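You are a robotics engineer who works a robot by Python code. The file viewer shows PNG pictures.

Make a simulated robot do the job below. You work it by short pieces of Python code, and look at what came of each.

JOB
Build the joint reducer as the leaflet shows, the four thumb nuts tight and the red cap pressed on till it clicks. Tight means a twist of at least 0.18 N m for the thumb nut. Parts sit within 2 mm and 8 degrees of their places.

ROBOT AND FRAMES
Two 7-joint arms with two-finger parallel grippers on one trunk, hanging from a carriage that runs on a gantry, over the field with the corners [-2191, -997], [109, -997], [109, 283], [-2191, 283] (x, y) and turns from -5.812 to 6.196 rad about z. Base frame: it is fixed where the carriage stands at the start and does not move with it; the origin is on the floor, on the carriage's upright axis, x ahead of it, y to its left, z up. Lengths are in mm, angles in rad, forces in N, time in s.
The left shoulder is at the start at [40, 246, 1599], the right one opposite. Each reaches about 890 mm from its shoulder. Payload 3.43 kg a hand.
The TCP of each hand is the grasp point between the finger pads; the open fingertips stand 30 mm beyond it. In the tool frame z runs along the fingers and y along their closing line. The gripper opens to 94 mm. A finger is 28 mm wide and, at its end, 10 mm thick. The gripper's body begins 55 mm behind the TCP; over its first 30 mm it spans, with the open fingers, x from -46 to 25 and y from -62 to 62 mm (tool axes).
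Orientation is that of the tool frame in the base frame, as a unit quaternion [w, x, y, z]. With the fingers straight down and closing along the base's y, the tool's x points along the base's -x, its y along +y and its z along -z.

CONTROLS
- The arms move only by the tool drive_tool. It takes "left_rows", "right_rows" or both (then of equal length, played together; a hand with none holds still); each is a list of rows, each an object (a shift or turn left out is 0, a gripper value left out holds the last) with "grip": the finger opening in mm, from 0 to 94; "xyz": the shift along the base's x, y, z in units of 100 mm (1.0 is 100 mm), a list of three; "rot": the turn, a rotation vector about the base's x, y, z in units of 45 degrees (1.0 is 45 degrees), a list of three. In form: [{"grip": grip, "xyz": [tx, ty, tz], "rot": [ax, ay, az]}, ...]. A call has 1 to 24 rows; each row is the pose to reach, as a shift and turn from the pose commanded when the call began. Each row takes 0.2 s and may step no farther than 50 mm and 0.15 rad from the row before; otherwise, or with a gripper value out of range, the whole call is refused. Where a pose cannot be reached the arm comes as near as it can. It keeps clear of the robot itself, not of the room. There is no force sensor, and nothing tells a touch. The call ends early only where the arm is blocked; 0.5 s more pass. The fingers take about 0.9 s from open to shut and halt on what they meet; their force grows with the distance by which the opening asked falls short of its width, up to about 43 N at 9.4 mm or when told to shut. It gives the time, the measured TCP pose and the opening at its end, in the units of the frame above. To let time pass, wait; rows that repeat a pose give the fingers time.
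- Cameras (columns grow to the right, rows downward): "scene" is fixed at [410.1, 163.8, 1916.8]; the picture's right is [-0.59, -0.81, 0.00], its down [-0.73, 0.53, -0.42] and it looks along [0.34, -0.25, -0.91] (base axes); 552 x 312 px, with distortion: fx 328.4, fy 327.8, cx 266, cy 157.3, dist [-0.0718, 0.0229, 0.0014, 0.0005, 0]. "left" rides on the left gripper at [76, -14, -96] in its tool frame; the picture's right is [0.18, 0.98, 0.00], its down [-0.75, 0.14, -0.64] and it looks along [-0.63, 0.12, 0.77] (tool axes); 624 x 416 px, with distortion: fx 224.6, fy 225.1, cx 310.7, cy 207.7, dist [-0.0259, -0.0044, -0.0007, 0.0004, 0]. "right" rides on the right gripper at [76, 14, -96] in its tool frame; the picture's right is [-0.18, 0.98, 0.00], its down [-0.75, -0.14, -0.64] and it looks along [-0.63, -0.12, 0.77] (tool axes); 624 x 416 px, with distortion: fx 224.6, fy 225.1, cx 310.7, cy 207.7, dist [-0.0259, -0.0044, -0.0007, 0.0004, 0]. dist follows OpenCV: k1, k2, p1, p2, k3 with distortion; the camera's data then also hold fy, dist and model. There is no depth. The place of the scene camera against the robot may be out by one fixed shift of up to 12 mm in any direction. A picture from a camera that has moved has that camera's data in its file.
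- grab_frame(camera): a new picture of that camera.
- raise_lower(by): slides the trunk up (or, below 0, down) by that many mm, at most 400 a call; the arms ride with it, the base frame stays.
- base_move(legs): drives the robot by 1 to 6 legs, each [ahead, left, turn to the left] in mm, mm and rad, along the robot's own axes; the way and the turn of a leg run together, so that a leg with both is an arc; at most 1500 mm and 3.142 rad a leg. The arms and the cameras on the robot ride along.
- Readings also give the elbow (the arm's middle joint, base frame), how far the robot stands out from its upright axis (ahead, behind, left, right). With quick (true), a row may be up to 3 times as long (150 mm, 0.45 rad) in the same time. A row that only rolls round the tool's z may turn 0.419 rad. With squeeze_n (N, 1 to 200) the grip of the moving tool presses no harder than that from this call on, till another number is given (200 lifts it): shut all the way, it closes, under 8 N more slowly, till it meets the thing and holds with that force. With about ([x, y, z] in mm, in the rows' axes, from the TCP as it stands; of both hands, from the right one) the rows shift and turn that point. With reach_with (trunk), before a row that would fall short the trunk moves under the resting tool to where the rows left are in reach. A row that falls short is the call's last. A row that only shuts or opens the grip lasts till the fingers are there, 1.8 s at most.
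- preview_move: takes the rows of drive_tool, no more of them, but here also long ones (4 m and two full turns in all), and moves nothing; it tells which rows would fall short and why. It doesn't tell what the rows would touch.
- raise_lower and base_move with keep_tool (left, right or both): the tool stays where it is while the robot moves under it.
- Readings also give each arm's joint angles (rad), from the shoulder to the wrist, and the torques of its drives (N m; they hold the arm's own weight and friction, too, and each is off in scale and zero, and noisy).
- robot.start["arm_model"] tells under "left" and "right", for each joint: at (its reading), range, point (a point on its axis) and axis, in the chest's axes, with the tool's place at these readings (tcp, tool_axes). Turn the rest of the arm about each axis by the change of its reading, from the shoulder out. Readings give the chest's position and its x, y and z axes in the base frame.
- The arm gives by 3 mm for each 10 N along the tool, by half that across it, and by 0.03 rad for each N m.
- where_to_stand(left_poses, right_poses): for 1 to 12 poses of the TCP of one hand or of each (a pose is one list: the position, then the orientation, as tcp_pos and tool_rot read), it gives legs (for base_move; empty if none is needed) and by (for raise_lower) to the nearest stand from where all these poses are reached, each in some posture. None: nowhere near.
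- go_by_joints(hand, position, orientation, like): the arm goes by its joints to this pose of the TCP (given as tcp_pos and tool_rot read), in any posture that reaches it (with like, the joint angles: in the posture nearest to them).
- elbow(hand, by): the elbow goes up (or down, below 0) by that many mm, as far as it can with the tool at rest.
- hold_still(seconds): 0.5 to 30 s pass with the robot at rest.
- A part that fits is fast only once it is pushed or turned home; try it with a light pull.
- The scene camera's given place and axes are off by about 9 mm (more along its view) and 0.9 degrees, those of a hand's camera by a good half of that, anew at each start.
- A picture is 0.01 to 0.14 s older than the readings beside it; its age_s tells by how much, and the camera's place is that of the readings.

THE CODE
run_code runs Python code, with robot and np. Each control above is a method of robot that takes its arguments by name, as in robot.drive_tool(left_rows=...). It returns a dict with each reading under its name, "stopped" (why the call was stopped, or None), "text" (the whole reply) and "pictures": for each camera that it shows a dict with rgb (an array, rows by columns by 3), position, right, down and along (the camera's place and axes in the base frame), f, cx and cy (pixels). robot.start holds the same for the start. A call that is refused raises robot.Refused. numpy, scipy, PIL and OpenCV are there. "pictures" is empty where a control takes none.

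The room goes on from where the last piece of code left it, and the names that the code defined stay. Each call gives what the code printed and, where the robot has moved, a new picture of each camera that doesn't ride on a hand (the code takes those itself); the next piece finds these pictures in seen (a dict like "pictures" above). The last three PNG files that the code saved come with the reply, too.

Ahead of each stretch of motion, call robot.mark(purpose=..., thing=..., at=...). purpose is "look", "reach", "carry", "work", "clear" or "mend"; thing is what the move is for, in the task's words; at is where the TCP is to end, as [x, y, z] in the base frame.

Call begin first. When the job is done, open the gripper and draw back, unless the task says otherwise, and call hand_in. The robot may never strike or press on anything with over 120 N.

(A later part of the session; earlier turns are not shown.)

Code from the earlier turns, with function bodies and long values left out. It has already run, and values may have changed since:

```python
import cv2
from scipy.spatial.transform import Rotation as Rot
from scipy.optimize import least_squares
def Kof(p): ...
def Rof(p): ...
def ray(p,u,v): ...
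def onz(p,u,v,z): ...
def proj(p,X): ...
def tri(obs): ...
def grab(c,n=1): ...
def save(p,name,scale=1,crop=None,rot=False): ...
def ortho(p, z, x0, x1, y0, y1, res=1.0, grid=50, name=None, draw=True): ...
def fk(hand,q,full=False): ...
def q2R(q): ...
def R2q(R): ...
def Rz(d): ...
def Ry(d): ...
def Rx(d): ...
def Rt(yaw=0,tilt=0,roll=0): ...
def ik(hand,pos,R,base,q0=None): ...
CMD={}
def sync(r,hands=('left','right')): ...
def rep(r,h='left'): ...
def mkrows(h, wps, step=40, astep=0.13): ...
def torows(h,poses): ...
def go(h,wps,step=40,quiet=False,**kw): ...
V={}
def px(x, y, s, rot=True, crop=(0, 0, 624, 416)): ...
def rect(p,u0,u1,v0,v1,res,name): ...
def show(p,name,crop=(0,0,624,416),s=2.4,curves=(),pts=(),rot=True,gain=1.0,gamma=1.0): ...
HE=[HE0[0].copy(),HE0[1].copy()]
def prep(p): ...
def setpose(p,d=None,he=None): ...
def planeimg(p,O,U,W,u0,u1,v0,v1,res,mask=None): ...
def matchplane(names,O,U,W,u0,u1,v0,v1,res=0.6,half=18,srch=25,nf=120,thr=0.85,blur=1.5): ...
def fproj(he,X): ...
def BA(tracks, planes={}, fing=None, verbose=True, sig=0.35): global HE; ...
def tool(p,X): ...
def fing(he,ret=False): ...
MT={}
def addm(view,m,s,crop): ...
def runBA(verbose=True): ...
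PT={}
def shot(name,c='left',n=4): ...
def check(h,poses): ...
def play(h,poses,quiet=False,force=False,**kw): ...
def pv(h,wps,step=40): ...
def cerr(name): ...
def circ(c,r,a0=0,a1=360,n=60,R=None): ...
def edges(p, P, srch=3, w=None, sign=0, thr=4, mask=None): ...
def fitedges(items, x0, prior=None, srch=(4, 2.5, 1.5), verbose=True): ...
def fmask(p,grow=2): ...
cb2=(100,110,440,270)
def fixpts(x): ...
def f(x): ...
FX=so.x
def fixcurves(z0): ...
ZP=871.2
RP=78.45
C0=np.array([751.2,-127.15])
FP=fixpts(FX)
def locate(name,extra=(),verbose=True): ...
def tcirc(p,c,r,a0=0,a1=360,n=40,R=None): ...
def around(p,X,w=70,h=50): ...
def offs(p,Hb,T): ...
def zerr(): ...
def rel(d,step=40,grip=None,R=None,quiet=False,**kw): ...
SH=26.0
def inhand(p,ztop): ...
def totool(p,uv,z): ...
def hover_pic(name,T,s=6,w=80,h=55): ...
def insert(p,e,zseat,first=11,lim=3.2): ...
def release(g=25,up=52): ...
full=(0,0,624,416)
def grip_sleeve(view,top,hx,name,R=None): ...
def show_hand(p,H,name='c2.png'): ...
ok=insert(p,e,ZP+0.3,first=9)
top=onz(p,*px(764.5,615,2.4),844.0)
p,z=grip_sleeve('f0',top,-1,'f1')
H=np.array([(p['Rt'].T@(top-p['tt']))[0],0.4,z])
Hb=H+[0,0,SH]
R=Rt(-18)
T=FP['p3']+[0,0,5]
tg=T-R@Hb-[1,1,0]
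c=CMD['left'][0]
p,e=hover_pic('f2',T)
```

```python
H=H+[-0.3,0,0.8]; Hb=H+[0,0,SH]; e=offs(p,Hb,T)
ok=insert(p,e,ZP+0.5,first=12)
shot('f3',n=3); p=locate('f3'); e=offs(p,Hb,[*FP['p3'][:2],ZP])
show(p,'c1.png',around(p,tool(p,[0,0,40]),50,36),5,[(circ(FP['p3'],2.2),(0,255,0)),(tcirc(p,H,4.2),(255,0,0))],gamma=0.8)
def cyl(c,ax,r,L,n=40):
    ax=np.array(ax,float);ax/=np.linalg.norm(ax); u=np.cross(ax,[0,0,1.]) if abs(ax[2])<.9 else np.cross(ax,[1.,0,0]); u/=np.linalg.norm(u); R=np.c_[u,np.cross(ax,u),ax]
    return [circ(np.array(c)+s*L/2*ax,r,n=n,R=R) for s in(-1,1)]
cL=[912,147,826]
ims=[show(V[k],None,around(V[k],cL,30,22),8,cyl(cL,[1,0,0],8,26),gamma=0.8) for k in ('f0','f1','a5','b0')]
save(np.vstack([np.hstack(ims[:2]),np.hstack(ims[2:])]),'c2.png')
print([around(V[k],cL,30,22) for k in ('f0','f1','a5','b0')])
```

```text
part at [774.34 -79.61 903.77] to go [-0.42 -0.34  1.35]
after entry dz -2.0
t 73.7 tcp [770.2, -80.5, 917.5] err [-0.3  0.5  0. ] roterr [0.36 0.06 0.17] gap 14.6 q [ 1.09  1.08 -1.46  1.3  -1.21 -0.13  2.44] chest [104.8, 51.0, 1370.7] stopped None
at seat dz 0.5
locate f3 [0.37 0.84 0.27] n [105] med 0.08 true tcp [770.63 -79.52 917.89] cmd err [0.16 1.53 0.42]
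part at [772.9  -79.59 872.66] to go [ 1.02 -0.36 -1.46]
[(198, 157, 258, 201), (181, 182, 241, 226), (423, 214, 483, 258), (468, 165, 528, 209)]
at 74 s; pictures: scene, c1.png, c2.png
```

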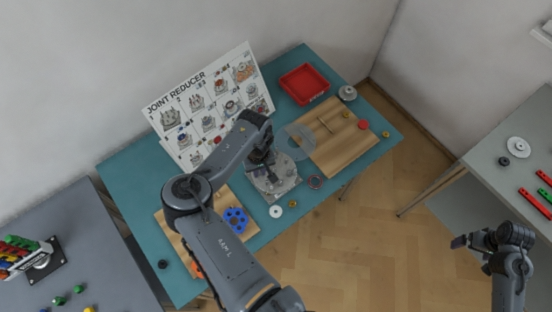

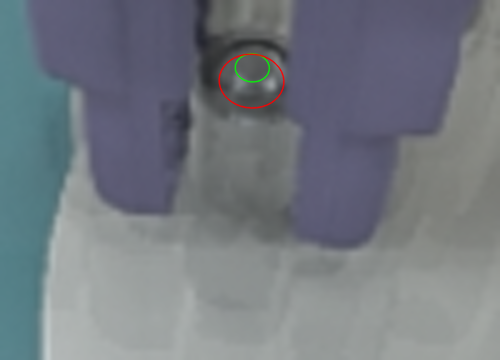

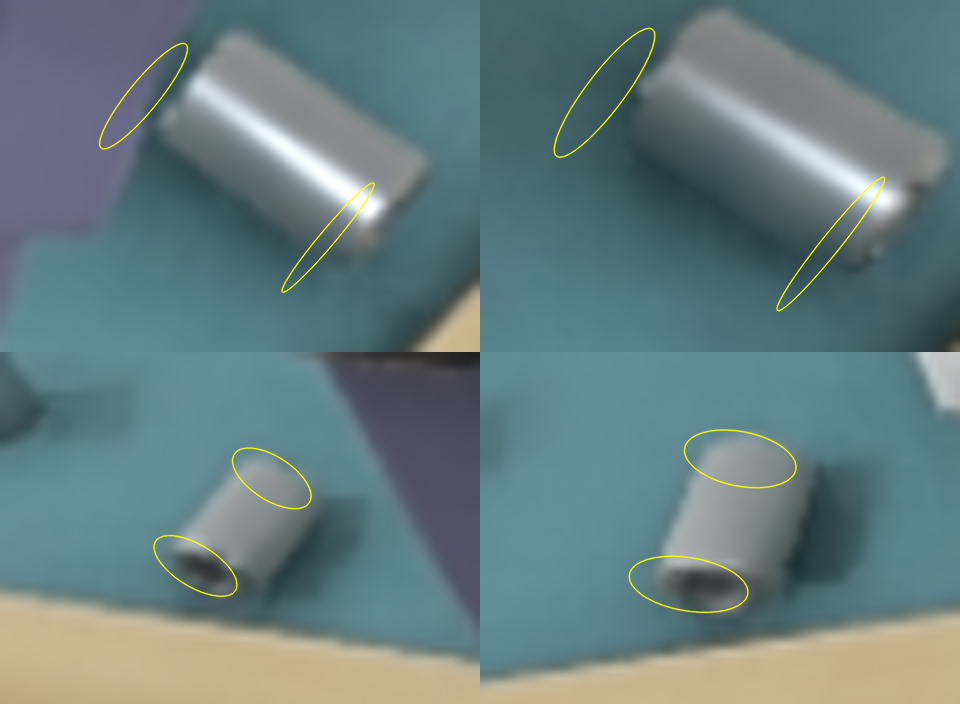

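```python
cr={k:around(V[k],cL,30,22) for k in ('f0','f1','a5','b0')}
addm('f0',{'Lf':(200,82),'Ln':(395,208)},8,cr['f0']); addm('f1',{'Lf':(200,70),'Ln':(425,212)},8,cr['f1'])
addm('a5',{'Ln':(207,220)},8,cr['a5']); addm('b0',{'Ln':(238,233)},8,cr['b0'])
addm('f0',{'slE':(764.5,615),'bA':(727,917),'bC':(1155,454)},2.4,full)
runBA(False)
for k in ['Lf','Ln','slE','bA','bC']: print(k,np.round(PT[k],1),{v:np.round(proj(V[v],PT[k])-uv,1).tolist() for v,uv in MT[k].items()})
print(np.round(HE[0],2),[np.round(V[k]['d'][:3],1) for k in ('f0','f1')])
for k in ('f0','f1'): print(k,onz(V[k],*MT['Lf'][k],826.3),onz(V[k],*MT['Ln'][k],826.3))
cK=(0,215,75,275)
show(V['f0'],'c1.png',cK,12,[circ([803,-104,825],8),circ([803,-104,851],8),circ([*C0,825],45,n=200),circ([*C0,863.5],RP,n=300),circ([*C0,ZP],RP,n=300),np.array([[826.2,-202,825],[826.2,-52.2,825],[676.2,-52.2,825]]),np.array([[826.2,-202,818],[826.2,-52.2,818],[676.2,-52.2,818]])],gamma=0.7)
show(V['b1'],'c2.png',(130,130,310,250),7,[circ([712.6,-80.3,838],12.5),circ([*C0,863.5],RP,n=300),circ([*C0,ZP],RP,n=300),np.array([[826.2,-52.2,825],[676.2,-52.2,825],[676.2,-202,825]]),np.array([[826.2,-52.2,818],[676.2,-52.2,818]])],gamma=0.8)
```

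```text
Lf [919.1 147.8 835.4] {'f0': [-0.3, -0.1], 'f1': [0.2, 0.1]}
Ln [895.9 140.2 828.5] {'f0': [0.2, 0.1], 'f1': [-0.2, -0.1], 'a5': [-0.4, 0.0], 'b0': [0.2, -0.0]}
slE [936.6 222.4 844.9] {'a5': [0.6, -0.1], 'b0': [0.0, 0.2], 'a1': [0.0, -0.6], 'd0': [0.1, -0.2], 'f0': [0.0, 0.4]}
bA [884.3 282.3 827.7] {'d0': [-0.0, 0.4], 'a5': [-0.0, -0.0], 'b0': [-0.2, 0.1], 'f0': [0.1, -0.3]}
bC [883.9  23.  826.5] {'b0': [-0.0, -0.3], 'b1': [-0.1, 0.0], 'a0': [1.2, 0.3], 'f0': [0.1, 0.1]}
[  80.22   -9.16 -101.78] [array([0. , 0.7, 0.4]), array([0.2, 0.1, 0.1])]
f0 [921.76751401 140.70981352 826.3       ] [896.06480916 138.38749964 826.3       ]
f1 [921.80530276 138.33859071 826.3       ] [896.34321111 137.93462294 826.3       ]
at 74 s; pictures: c1.png, c2.png
```

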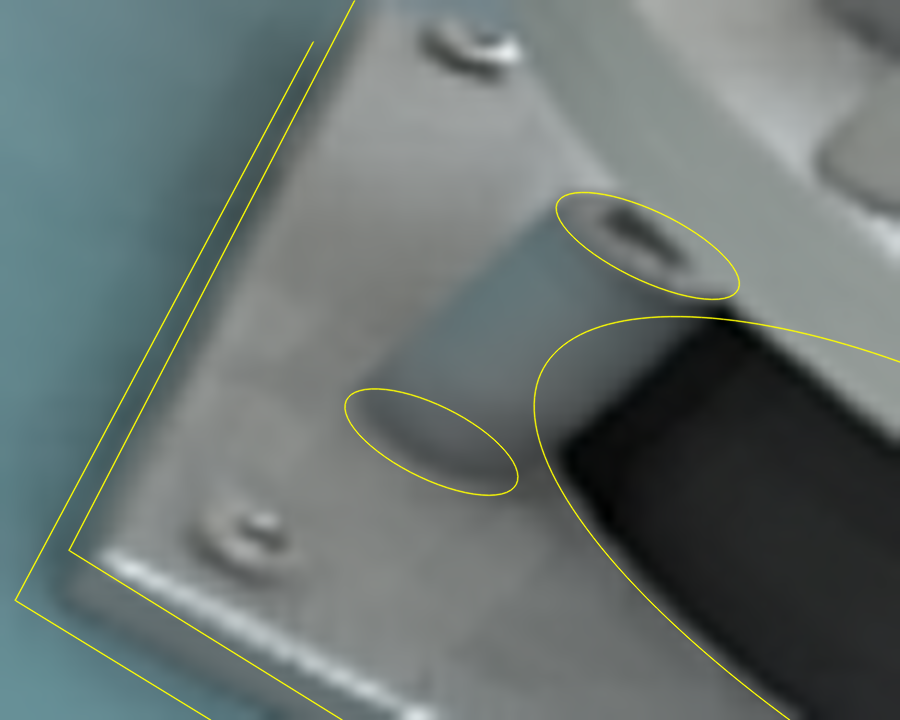

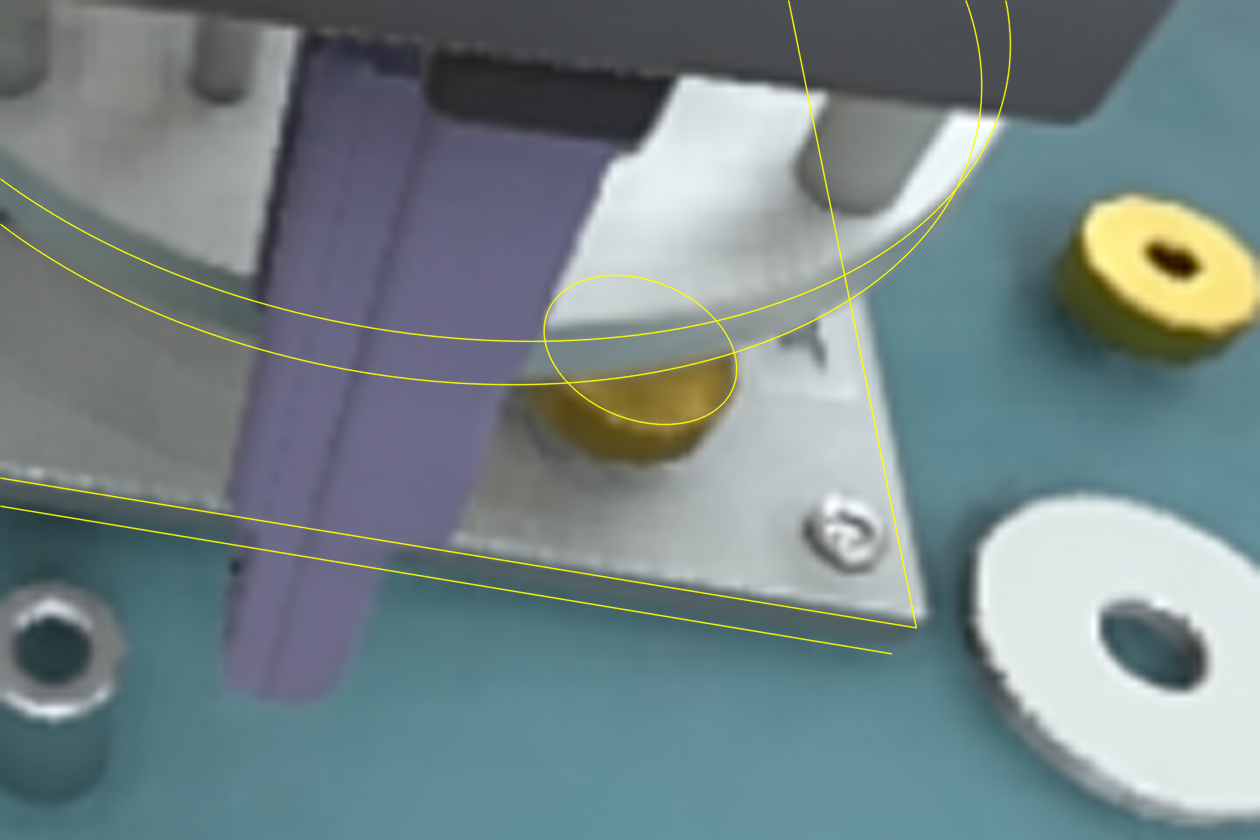

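```python
Mb1=fmask(V['b1'])
items=[(V[k],lambda x:circ(x[:3],x[3],n=120),dict(mask=fmask(V[k]),thr=10)) for k in ('a5','b0')]
items+=[(V['b1'],lambda x:circ(x[:3],x[3],55,135,60),dict(mask=Mb1,thr=5)),(V['b1'],lambda x:circ([x[0],x[1],x[4]],x[3],55,135,60),dict(mask=Mb1,thr=3))]
xq=fitedges(items,[751.2,-127.2,873.3,77.7,865],srch=(2.5,2,1.5))
def line(a,b,n=40): return np.array(a,float)+np.linspace(0,1,n)[:,None]*(np.array(b,float)-np.array(a,float))
for k in ('cor2','cor3','scr2','bA','bB','bC'): print(k,np.round(PT[k],1))
print({k:np.round(PT[k],1).tolist() for k in ('sh','p0','p3','p4','p5','s1','s2','s3','slA','slB','slD','slE')})
sq=lambda z,h=75:np.array([[C0[0]+h,C0[1]-h,z],[C0[0]+h,C0[1]+h,z],[C0[0]-h,C0[1]+h,z],[C0[0]-h,C0[1]-h,z]])
def polyl(P,n=20): return np.vstack([line(P[i],P[i+1],n) for i in range(len(P)-1)])
show(V['b1'],'c1.png',(130,130,380,250),6,[circ(xq[:3],xq[3],n=300),circ([*xq[:2],xq[4]],xq[3],n=300),polyl(sq(826.5)),polyl(sq(818.5))],gamma=0.8)
show(V['b2'],'c2.png',(130,150,380,270),6,[circ([*xq[:2],xq[4]],xq[3],n=300),circ([*xq[:2],826.5],44,n=300),polyl(sq(826.5)),polyl(sq(818.5))],gamma=0.8)
```

```text
fit [ 750.08 -126.51  873.95   77.2   863.93] n [79, 83, 42, 39] med 0.19
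cor2 [675.5 -52.8 826.5]
cor3 [ 676.  -202.6  822.1]
scr2 [684.9 -62.  829.6]
bA [884.3 282.3 827.7]
bB [626.2  23.3 828. ]
bC [883.9  23.  826.5]
{'sh': [751.2, -127.0, 901.0], 'p0': [750.3, -179.0, 901.6], 'p3': [774.6, -79.7, 898.8], 'p4': [728.3, -80.0, 900.1], 'p5': [699.8, -115.5, 900.0], 's1': [800.1, -78.0, 924.5], 's2': [701.4, -77.3, 922.6], 's3': [701.6, -176.0, 925.1], 'slA': [781.5, -18.9, 844.8], 'slB': [599.1, 24.3, 843.8], 'slD': [901.9, 324.2, 845.2], 'slE': [936.6, 222.4, 844.9]}
at 74 s; pictures: c1.png, c2.png
```

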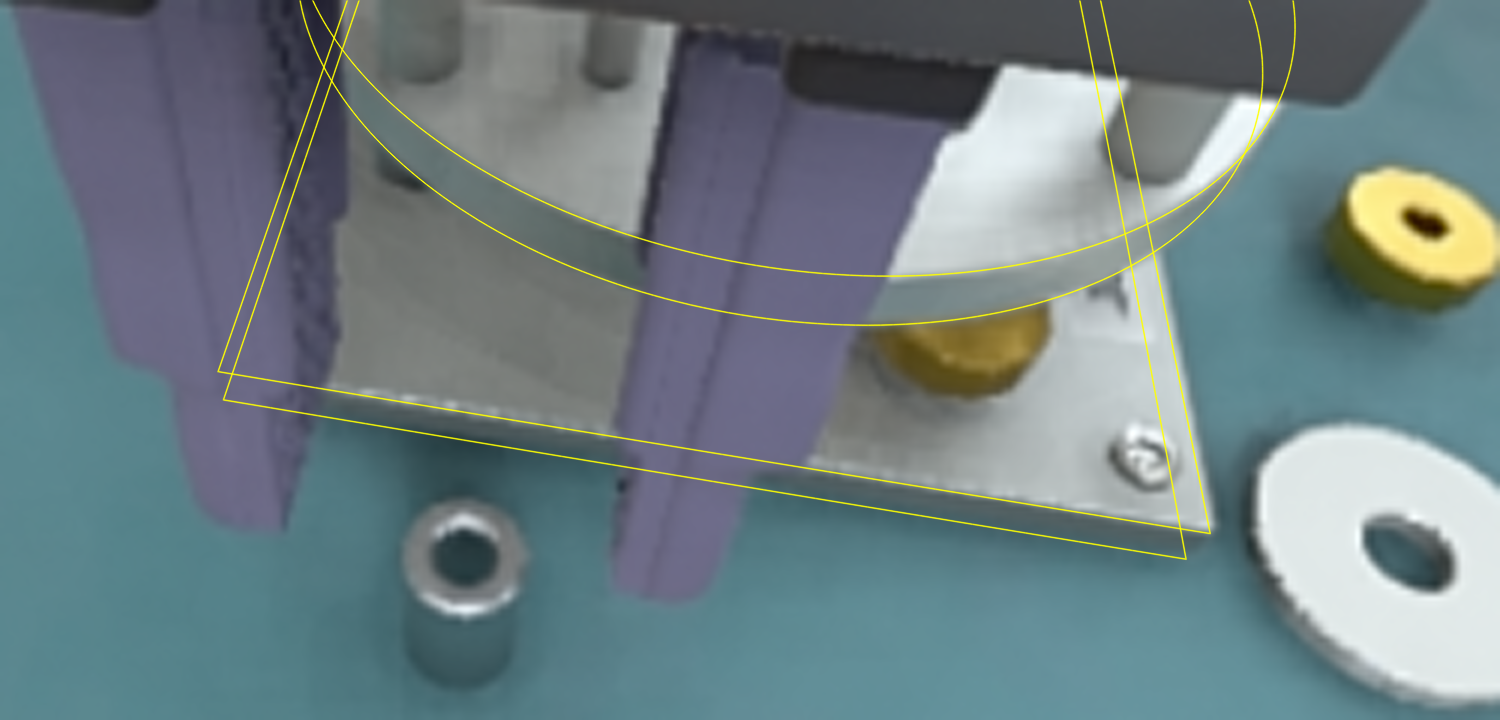

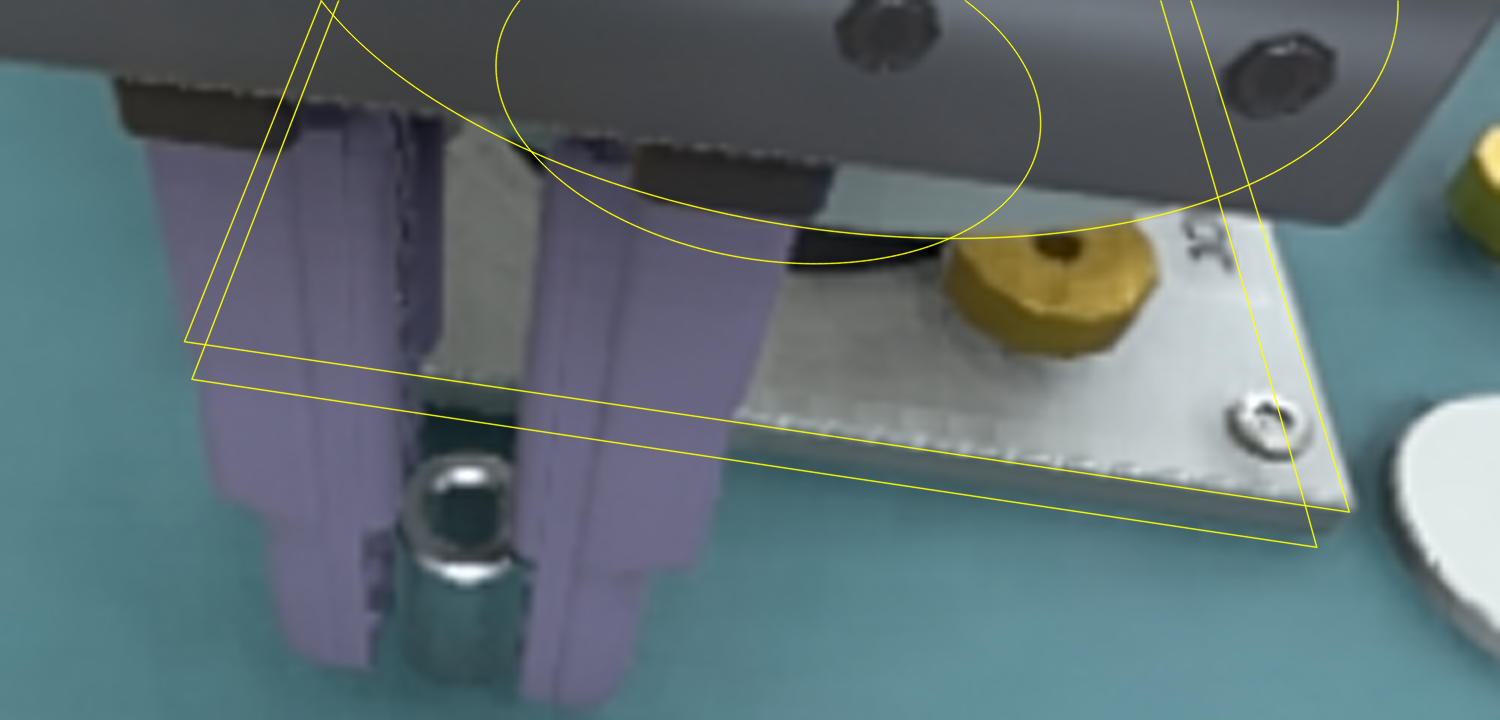

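```python
ZS=873.0; ZT=819.0
from scipy.interpolate import PchipInterpolator
def path(keys,step=45,astep=0.14):
    # keys: rows of (x,y,z,yaw,tilt,roll,grip); smooth curve, sampled evenly in time
    K=np.array(keys,float); Rs=[Rt(*k[3:6]) for k in K]
    s=np.r_[0,np.cumsum([max(np.linalg.norm(K[i+1,:3]-K[i,:3])/step,np.radians(np.linalg.norm(K[i+1,3:6]-K[i,3:6]))/astep,.3) for i in range(len(K)-1)])]
    F=PchipInterpolator(s,K); t=np.linspace(0,s[-1],600); Q=F(t); RR=Rot.from_matrix([Rt(*q[3:6]) for q in Q])
    ds=np.maximum(np.linalg.norm(np.diff(Q[:,:3],axis=0),axis=1)/step,(RR[1:]*RR[:-1].inv()).magnitude()/astep); S=np.r_[0,np.cumsum(ds+1e-9)]
    n=int(np.ceil(S[-1])); Q=F(np.interp(np.arange(1,n+1)/n*S[-1],S,t))
    return [(q[:3],Rt(*q[3:6]),None if q[6]<0 else float(np.round(q[6],1))) for q in Q]
RL=Rt(-178,-48); A=np.array([901.5,138.8,821.0]); tL=A+RL@np.array([13.5,0,-30]); pre=tL+RL@np.array([0,0,-35]); print(tL,pre)
release(23,56)
c=CMD['left'][0]
ps=path([(*c,-18,0,0,23),(790,0,978,-60,-8,0,28),(825,100,950,-125,-30,0,32),(*(pre+[-12,0,14]),-170,-45,0,32),(*pre,-178,-48,0,32)])
print(len(ps))
robot.mark(purpose='reach',thing='sleeve',at=[float(a) for a in tL])
play('left',ps)
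shot('g0',n=6); p=V['g0']; cL=np.array([909,139,827.]); aL=np.array([np.cos(np.radians(2)),np.sin(np.radians(2)),0])
show(p,'c1.png',gamma=0.8); show(p,'c2.png',around(p,cL,40,30),9,cyl(cL,aL,8,26),gamma=0.8); print(around(p,cL,40,30))
```

```text
[888.24699671 138.33719493 851.10637333] [862.25277245 137.42945661 874.52594456]
21
t 80.1 tcp [863.6, 138.6, 873.7] err [ 1.3  1.2 -0.8] roterr [-0.02  0.35  0.  ] gap 31.6 q [ 1.12  1.44 -2.2   1.59 -0.06 -0.82 -0.61] chest [106.5, 49.4, 1368.2] stopped None
(264, 125, 344, 185)
at 80 s; pictures: scene, c1.png, c2.png
```

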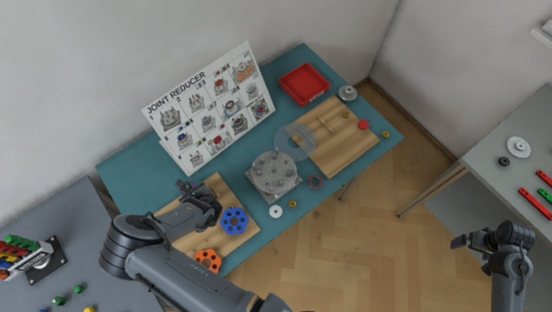

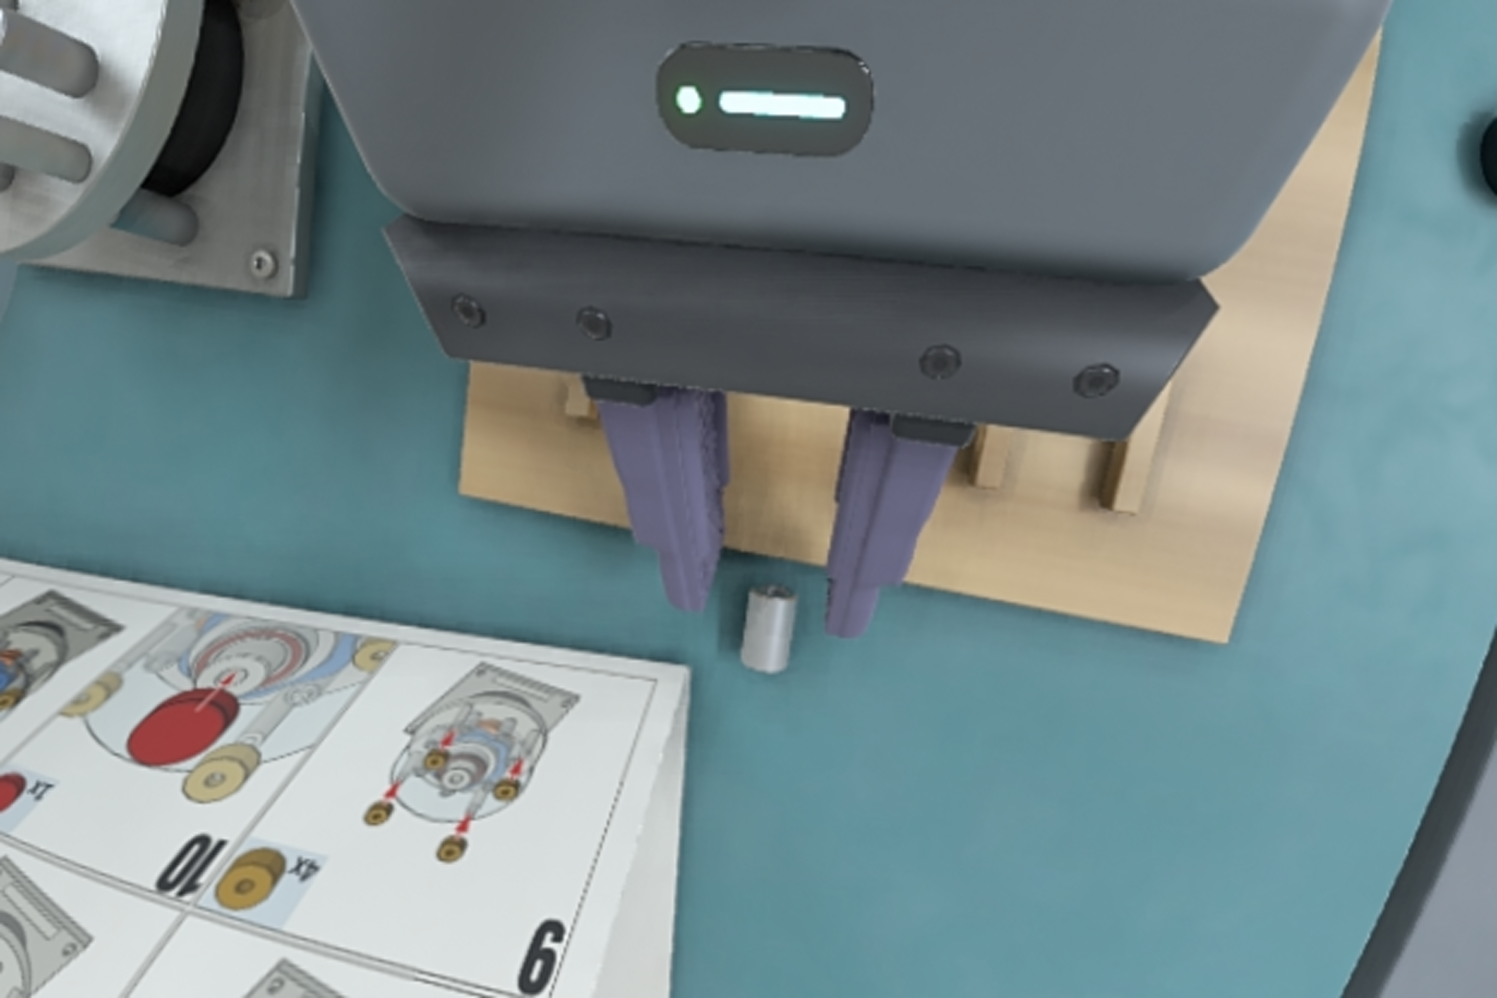

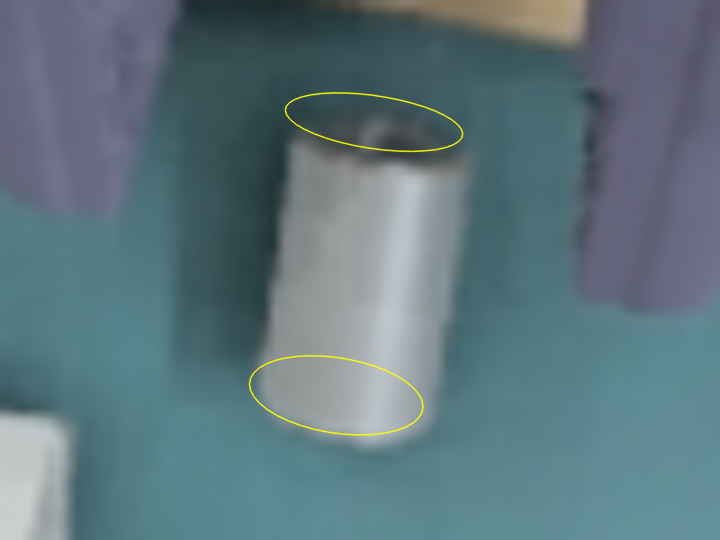

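```python
addm('g0',{'bA':(1228,643),'bC':(459,493)},2.4,full)
MT.pop('Lf',None); MT.pop('Ln',None)
runBA(False); p=V['g0']; print(np.round(HE[0],2),np.round(p['d'][:3],2),cerr('g0'))
def cylsil(p,c,ax,r,L,n=14):
    ax=np.array(ax,float)/np.linalg.norm(ax); v=p['position']-c; v=v-(v@ax)*ax; D=np.linalg.norm(v); v/=D; w=np.cross(ax,v); k=r/D
    return [line(c+r*(k*v+s*np.sqrt(1-k*k)*w)-ax*L*.4,c+r*(k*v+s*np.sqrt(1-k*k)*w)+ax*L*.4,n) for s in (1,-1)]
def arc(c,ax,v,r,a=60,n=12):
    ax=np.array(ax,float)/np.linalg.norm(ax); v=np.array(v,float); v=v-(v@ax)*ax; v/=np.linalg.norm(v); return circ(c,r,-a,a,n,np.c_[v,np.cross(ax,v),ax])
def axx(a): return np.array([np.cos(np.radians(a)),np.sin(np.radians(a)),0])
def cx_(x): return np.array([x[0],x[1],827.])
items=[(p,lambda x,i=i:cylsil(p,cx_(x),axx(x[2]),x[3],26)[i],{}) for i in (0,1)]+[(p,lambda x:arc(cx_(x)+axx(x[2])*(x[4]/2-.4),axx(x[2]),[0,0,1],7.7,50),{}),(p,lambda x:arc(cx_(x)-axx(x[2])*(x[4]/2-.4),axx(x[2]),[0,0,1],7.7,50),{})]
xl=fitedges(items,[910.3,140.3,3.5,8,26],srch=(2.5,1.5,1.5))
cL=cx_(xl); aL=axx(xl[2])
RL=Rt(-180+xl[2],-48); A=cL-aL*7.5; A[2]=821.2; tL=A+RL@np.array([13.5,-0.35,-30])-cerr('g0')*0.8
go('left',[(tL+RL@[0,0,-15],RL,28,22),(tL,RL,None,15),(None,None,0)])
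p=shot('g1',n=6)
show(p,'c1.png',around(p,cL,50,40),8,cyl(cL,aL,8,26),gamma=0.8); print(around(p,cL,50,40))
```

```text
[  80.15   -9.14 -101.89] [-0.72  0.74  0.09] [ 0.87582295  2.37354489 -0.13894977]
fit [909.17 140.85   1.77   7.97  25.85] n [14, 14, 12, 12] med 0.12
t 81.5 tcp [888.8, 138.8, 851.7] err [1.1 0.1 0.3] roterr [ 0.02  0.2  -0.13] gap 14.6 q [ 0.97  1.36 -2.09  1.42 -0.03 -0.73 -0.59] chest [106.0, 49.2, 1372.0] stopped None
(250, 136, 350, 216)
at 82 s; pictures: scene, c1.png
```

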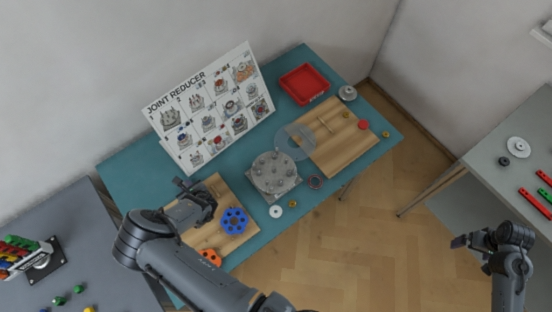

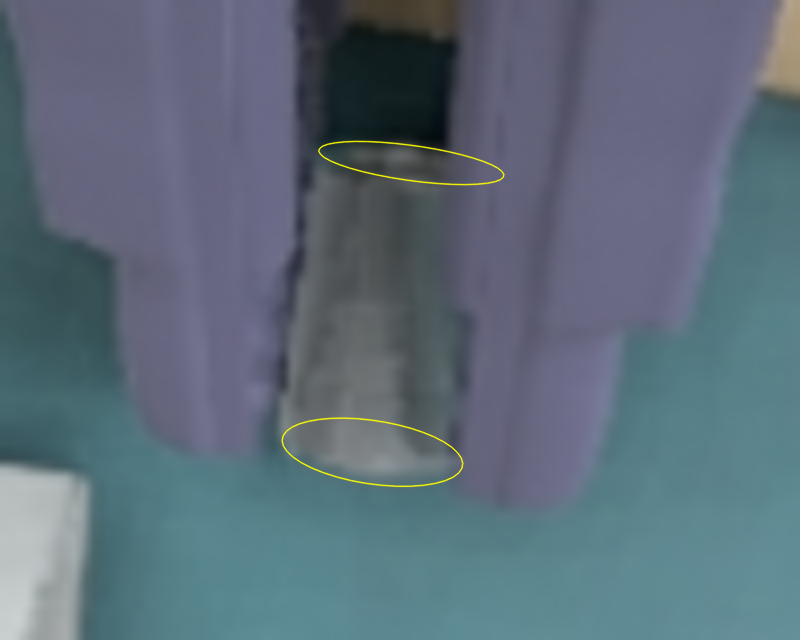

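```python
def track(src,dst,X,half=10,res=0.5,srch=14,n=(0,0,1)):
    # follow a flat patch round X from view src to view dst; returns pixel in dst
    X=np.array(X,float); n=np.array(n,float); U=np.cross(n,[0.1,1,0]); U/=np.linalg.norm(U); W=np.cross(n,U)
    k=int(half/res); T=planeimg(V[src],X,U,W,-k*res,(k+.5)*res,-k*res,(k+.5)*res,res)[0]; m=k+srch
    S=planeimg(V[dst],X,U,W,-m*res,(m+.5)*res,-m*res,(m+.5)*res,res)[0]
    r=cv2.matchTemplate(S,T,cv2.TM_CCOEFF_NORMED); j,i=np.unravel_index(r.argmax(),r.shape)
    if j in(0,r.shape[0]-1) or i in (0,r.shape[1]-1): return None,0
    dx=.5*(r[j,i-1]-r[j,i+1])/(r[j,i-1]-2*r[j,i]+r[j,i+1]); dy=.5*(r[j-1,i]-r[j+1,i])/(r[j-1,i]-2*r[j,i]+r[j+1,i])
    return proj(V[dst],X+(i+dx-srch)*res*U+(j+dy-srch)*res*W),r[j,i]
for k in ('bA','bC'):
    uv,q=track('g0','g1',PT[k]); print(k,uv,q,proj(V['g1'],PT[k]))
    if q>0.9: MT[k]['g1']=uv+MT[k]['g0']-proj(V['g0'],PT[k])
runBA(False); p=V['g1']; print(np.round(p['d'][:3],2))
zs=(PT['bA'][2]+PT['bC'][2])/2; print('board z',zs)
ax_t=p['Rt'].T@aL; ax_t[1]=0; ax_t/=np.linalg.norm(ax_t)
Hc=p['Rt'].T@(np.array([cL[0]-0.5,cL[1],827.0])-p['tt']); print(Hc,ax_t); Hc[1]=0.35
H=Hc-13*ax_t; Hb=Hc+13*ax_t; HR=np.c_[np.cross([0,1,0],ax_t),[0,1,0],ax_t]
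tilt=np.degrees(np.arctan2(ax_t[0],ax_t[2])); R=Rt(-112,tilt); print(tilt,R@ax_t)
T=FP['p4']+[0,0,7]; tg=T-R@Hb-[1,1,0]; c=CMD['left'][0]
ps=path([(*c,-178.2,-48,0,-1),(*(c+[-14,0,45]),-175,-42,0,-1),(810,70,960,-140,5,0,-1),(*(tg+[8,22,22]),-114,tilt-3,0,-1),(*tg,-112,tilt,0,-1)])
robot.mark(purpose='carry',thing='sleeve',at=[float(a) for a in tg-[0,0,22]])
play('left',ps)
p=shot('g2',n=6)
cv=[circ([*C0,ZP],RP,n=200),circ([*C0,863],RP,n=200)]+[circ(FP['p%d'%i],2.2) for i in range(7)]+[circ(FP['s%d'%i],2.5) for i in range(4)]+[(circ([*FP['p4'][:2],ZS],4),(0,255,0)),(tcirc(p,H,8,R=HR),(255,0,0)),(tcirc(p,Hb,8,R=HR),(255,0,0))]
show(p,'c1.png',(170,60,450,260),5,cv,gamma=0.8)
```

```text
bA [ 74.24503625 174.10514399] 0.9926851 [ 73.64314543 173.30263363]
bC [450.29291593 238.19767146] 0.9943726 [450.1401666  238.82069855]
[-0.05  0.28  0.17]
board z 827.0407036292243
[-4.3943495   0.03922889 31.04815491] [0.67214427 0.         0.74042021]
42.232776899880285 [-2.42459127e-17 -1.15717516e-16 -1.00000000e+00]
t 85.0 tcp [736.5, -57.5, 940.7] err [0.3 1.  0.5] roterr [-0.41 -0.04  0.2 ] gap 14.6 q [ 0.98  1.45 -1.67  1.54 -0.36  0.5   0.82] chest [106.0, 49.4, 1372.0] stopped None
at 85 s; pictures: scene, c1.png
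```

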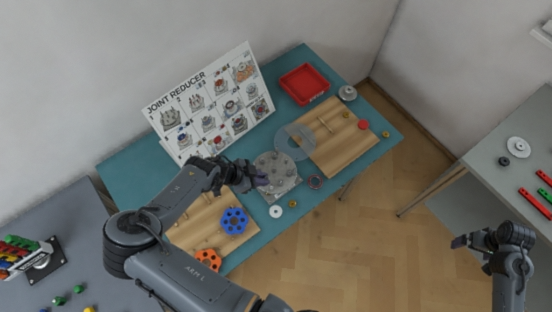

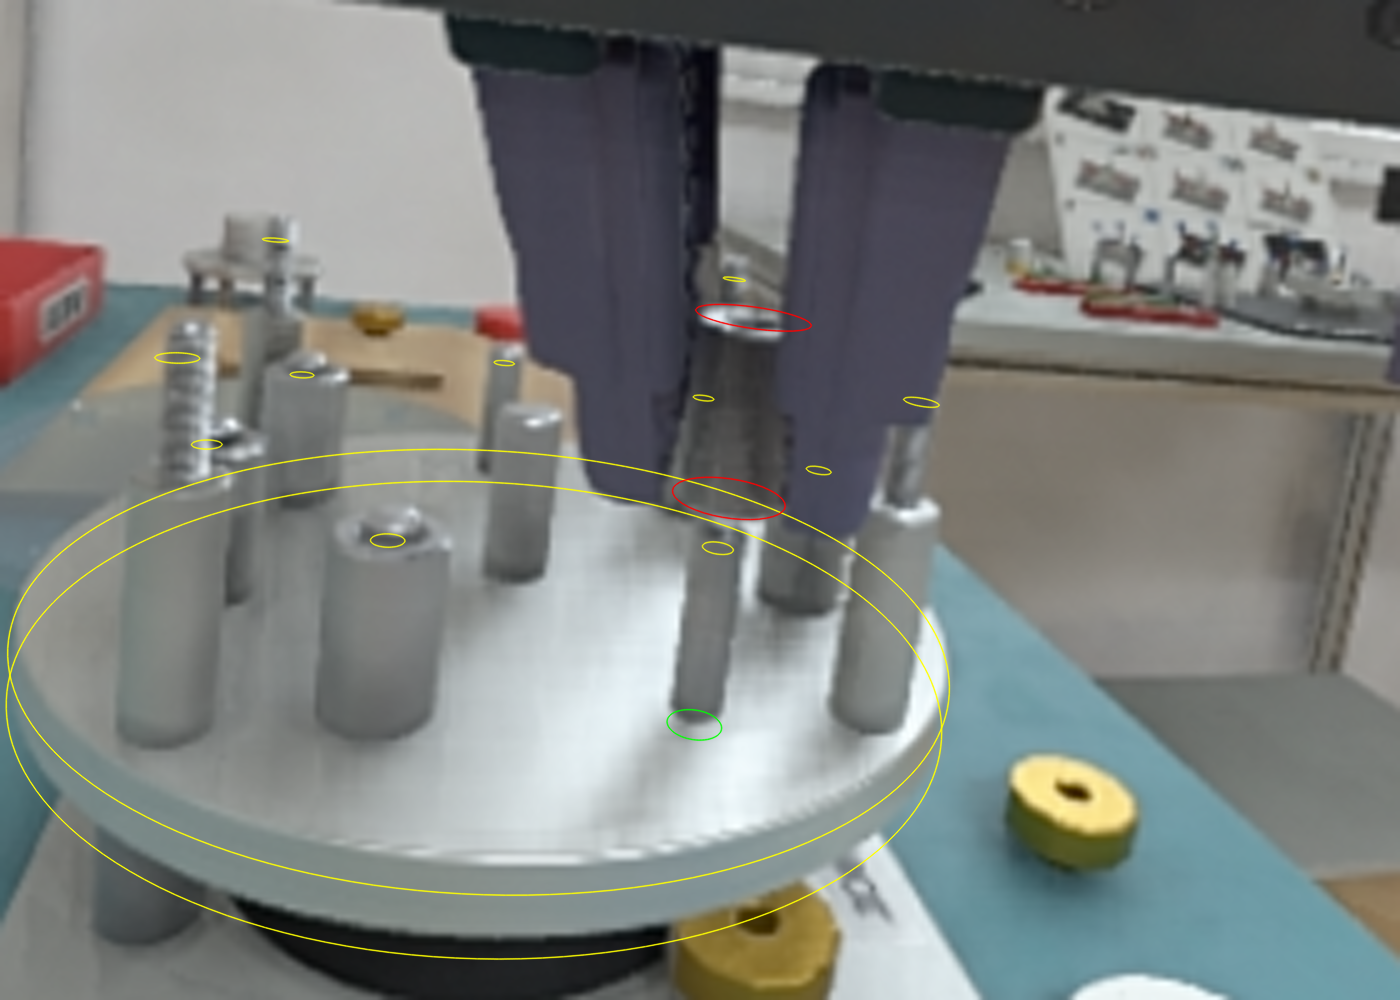

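```python
cg=(170,60,450,260)
addm('g2',{'s1':(190,325),'p3':(392,513),'p1':(311,354),'p2':(230,425),'p0':(507,345),'s0':(281,222),'sh':(530,410),'s3':(737,261),'nutA':(1074,792),'nutB':(755,920)},5,cg)
addm('b2',{'nutB':(1040,180)},4.4,cb2)
runBA(True)
```

```text
it 8 HE t [  80.18   -9.19 -101.85] +- [0.22 0.21 0.37] rot deg [ 0.17 -0.16  0.15] +- [0.05 0.05 0.04]
  L0 1 med px 0.42 d [ 0.1 -0.4  0.1] [-0.01 -0.01 -0.02]
  S0 121 med px 0.08 d [  9.1 -12.1  -9.7] [-0.01  0.04 -0.65]
  a0 152 med px 0.08 d [ 1.6 -0.4  0.8] [ 0.01  0.02 -0.04]
  a1 114 med px 0.04 d [0.1 0.3 1.4] [-0.02 -0.04  0.06]
  a2 72 med px 0.06 d [-0.4 -0.7  0.3] [-0.07 -0.03  0.03]
  a3 92 med px 0.05 d [-0.8 -0.  -1.1] [-0.02  0.03  0.02]
  a4 86 med px 0.04 d [ 0.2  0.3 -0.2] [-0.04  0.03 -0.01]
  a5 18 med px 0.27 d [ 0.2  0.  -0.7] [-0.05 -0.02 -0.01]
  b0 25 med px 0.2 d [-1.  -0.2 -0.5] [ 0.04 -0.05 -0.08]
  b1 42 med px 0.05 d [ 0.7 -0.6  0.6] [ 0.01 -0.01  0.  ]
  b2 5 med px 0.32 d [ 0.3 -0.2 -0.3] [ 0.01 -0.01  0.01]
  d0 7 med px 0.15 d [-0.2  0.1  0.1] [ 0.02 -0.01 -0.05]
  f0 3 med px 0.4 d [0.3 0.6 0.2] [ 0.01 -0.    0.03]
  g0 2 med px 0.13 d [-0.7  0.7  0. ] [0.01 0.   0.01]
  g1 2 med px 0.33 d [-0.   0.2  0.1] [ 0.01  0.   -0.05]
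  g2 10 med px 0.28 d [-0.7  0.3 -1. ] [ 0.02  0.04 -0.  ]
fing [13.48 29.42 47.43] [-0.2 -0.6 -0.9 -0.7  1.   0.1  0.2 -0.1  0.3 -1.5  1.7]
p0 [ 750.  -178.9  903. ] {'a5': [0.1, -0.2], 'a0': [0.0, 0.4], 'b0': [0.0, 0.4], 'g2': [-0.2, -0.1]}
p1 [ 790.1 -159.8  903.1] {'a5': [-0.0, -0.3], 'a0': [0.3, 0.4], 'g2': [0.1, -0.0]}
p2 [ 800.1 -115.9  902. ] {'a5': [0.2, 0.2], 'a0': [-0.5, 0.1], 'b0': [-0.0, -0.4], 'g2': [2.3, 0.1]}
p3 [772.9 -80.3 902.4] {'a5': [0.8, 0.4], 'a0': [-0.2, 0.8], 'b0': [-0.3, -0.3], 'g2': [0.0, -0.1]}
p4 [728.1 -80.6 901.2] {'a5': [-0.2, 0.3], 'a0': [0.2, 0.0], 'b0': [0.0, -0.5]}
p5 [ 699.7 -115.8  901.1] {'a5': [0.1, 0.0], 'a0': [-0.2, 0.2], 'b0': [0.0, -0.0]}
p6 [ 710.  -160.2  901.7] {'a5': [0.1, -0.6], 'a0': [-0.1, 0.7], 'b0': [0.1, 0.4]}
sh [ 750.4 -127.2  903.6] {'a5': [0.1, 0.1], 'a0': [0.4, 1.6], 'b0': [-0.4, -0.3], 'g2': [0.2, -0.1]}
s1 [799.  -78.7 926.3] {'a5': [0.0, 0.2], 'a0': [0.1, 0.8], 'b0': [-0.1, -0.3], 'g2': [-0.0, -0.1]}
s2 [701.3 -77.9 923.5] {'a5': [-0.3, 0.2], 'a0': [0.4, -0.1], 'b0': [-0.0, -0.4]}
s3 [ 701.5 -175.7  926.7] {'a5': [-0.0, -0.4], 'a0': [0.5, 0.5], 'b0': [0.2, 0.1], 'g2': [0.4, -0.1]}
scr2 [685.1 -62.3 829.9] {'a5': [-0.5, 0.4], 'a0': [-0.0, -0.2], 'b1': [-0.0, -0.2], 'b2': [-0.4, 0.0]}
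s0 [ 798.7 -175.8  926.1] {'a0': [-0.1, 0.3], 'b0': [0.1, 0.2], 'g2': [-0.3, -0.2]}
slA [781.7 -19.3 845. ] {'a5': [0.0, -0.1], 'a0': [-0.1, -0.0], 'b0': [0.1, 0.1], 'b1': [0.0, 0.0]}
nutA [ 633.  -116.3  833.8] {'b1': [0.2, 0.0], 'a0': [-0.0, 0.0], 'b2': [0.0, -0.4], 'd0': [-0.1, 0.1], 'g2': [-0.2, 1.1]}
wash [646.  -56.3 824.5] {'b1': [-0.0, 0.1], 'a0': [0.3, -0.1], 'b2': [0.1, 0.2], 'd0': [-0.1, -0.6]}
cor2 [675.7 -53.2 826.8] {'b1': [-0.1, 0.2], 'a0': [0.2, -0.5], 'a5': [-0.1, 0.0], 'b2': [0.1, -0.0]}
cor3 [ 676.1 -202.8  823.4] {'a0': [-0.1, 0.5], 'b0': [0.1, -0.1]}
slB [599.5  24.  844.2] {'b1': [-0.1, -0.2], 'a0': [-0.2, 0.4]}
slC [730.5 197.9 853.4] {'a5': [0.0, 0.0], 'L0': [-0.4, 0.1], 'd0': [0.0, -0.1]}
slD [901.9 324.  845.1] {'a5': [-0.0, -0.4], 'd0': [0.1, 0.1]}
slE [936.9 222.1 844.8] {'a5': [0.4, -0.2], 'b0': [0.0, 0.2], 'a1': [0.0, -0.8], 'd0': [0.1, -0.1], 'f0': [0.0, 0.4]}
bA [884.4 282.  827.5] {'d0': [-0.1, 0.4], 'a5': [-0.2, -0.1], 'b0': [-0.3, 0.1], 'f0': [-0.0, -0.4], 'g0': [-0.1, 0.1], 'g1': [0.0, -0.3]}
bB [626.4  22.8 828.2] {'d0': [-0.0, 0.0], 'b1': [0.1, 0.1], 'a0': [2.1, -0.3]}
bC [884.5  22.5 826.3] {'b0': [-0.1, -0.1], 'b1': [-0.0, 0.1], 'a0': [0.9, 0.4], 'f0': [0.4, 0.1], 'g0': [-0.1, 0.0], 'g1': [-0.1, 0.4]}
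nutB [706.6 -95.8 825.4] {'g2': [-0.4, -0.0], 'b2': [0.3, 0.1]}
at 85 s; pictures: none, as the robot has not moved
```

```python
nutB_obs=MT.pop('nutB'); MT['p2'].pop('g2')
def fitfix():
    global FX,FP
    def f(x):
        d=fixpts(x); return np.concatenate([(proj(V[v],d[k])-uv)*(0.5 if v=='a0' else 1) for k in d for v,uv in MT[k].items()])
    so=least_squares(f,FX,loss='soft_l1',f_scale=.4); FX=so.x; print(np.round(FX,2),np.round(np.median(np.abs(so.fun)),2)); FP=fixpts(FX)
runBA(False); fitfix()
g2=V['g2']; Mg=fmask(g2); Mg[np.asarray(g2['rgb']).sum(2)<0]=0
items=[(V[k],lambda x:circ(x[:3],x[3],n=120),dict(mask=fmask(V[k]),thr=10)) for k in ('a5','b0')]
items+=[(V['b1'],lambda x:circ([x[0],x[1],x[4]],x[3],55,135,60),dict(mask=Mb1,thr=3)),(g2,lambda x:circ([x[0],x[1],x[4]],x[3],15,125,60),dict(thr=4)),(g2,lambda x:circ(x[:3],x[3],15,125,60),dict(thr=4))]
xq=fitedges(items,[750.1,-127,874.2,77.2,865],srch=(3,2,1.5))
cv=[circ(xq[:3],xq[3],n=200),circ([*xq[:2],xq[4]],xq[3],n=200)]+[circ(FP['p%d'%i],2.2) for i in range(7)]+[circ(FP['s%d'%i],2.5) for i in range(4)]+[(circ([*FP['p4'][:2],875],4),(0,255,0)),(circ([*FP['p3'][:2],875],8),(0,255,0)),(circ([*FP['s1'][:2],875],6),(0,255,0)),(circ([*FP['s2'][:2],875],6),(0,255,0)),(circ([*FP['sh'][:2],875],6),(0,255,0)),(tcirc(g2,H,8,R=HR),(255,0,0)),(tcirc(g2,Hb,8,R=HR),(255,0,0))]
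show(g2,'c1.png',(250,60,450,215),7,cv,gamma=0.8)
e=offs(g2,Hb,FP['p4']+[0,0,2])
```

```text
[ 7.5025e+02 -1.2726e+02 -4.0000e-02  5.1790e+01  9.0259e+02  6.9030e+01
  9.2611e+02] 0.24
fit [ 750.35 -127.19  873.2    77.82  863.89] n [84, 84, 38, 58, 60] med 0.16
part at [727.36 -79.41 906.59] to go [ 0.45 -1.17 -1.99]
at 85 s; pictures: c1.png
```

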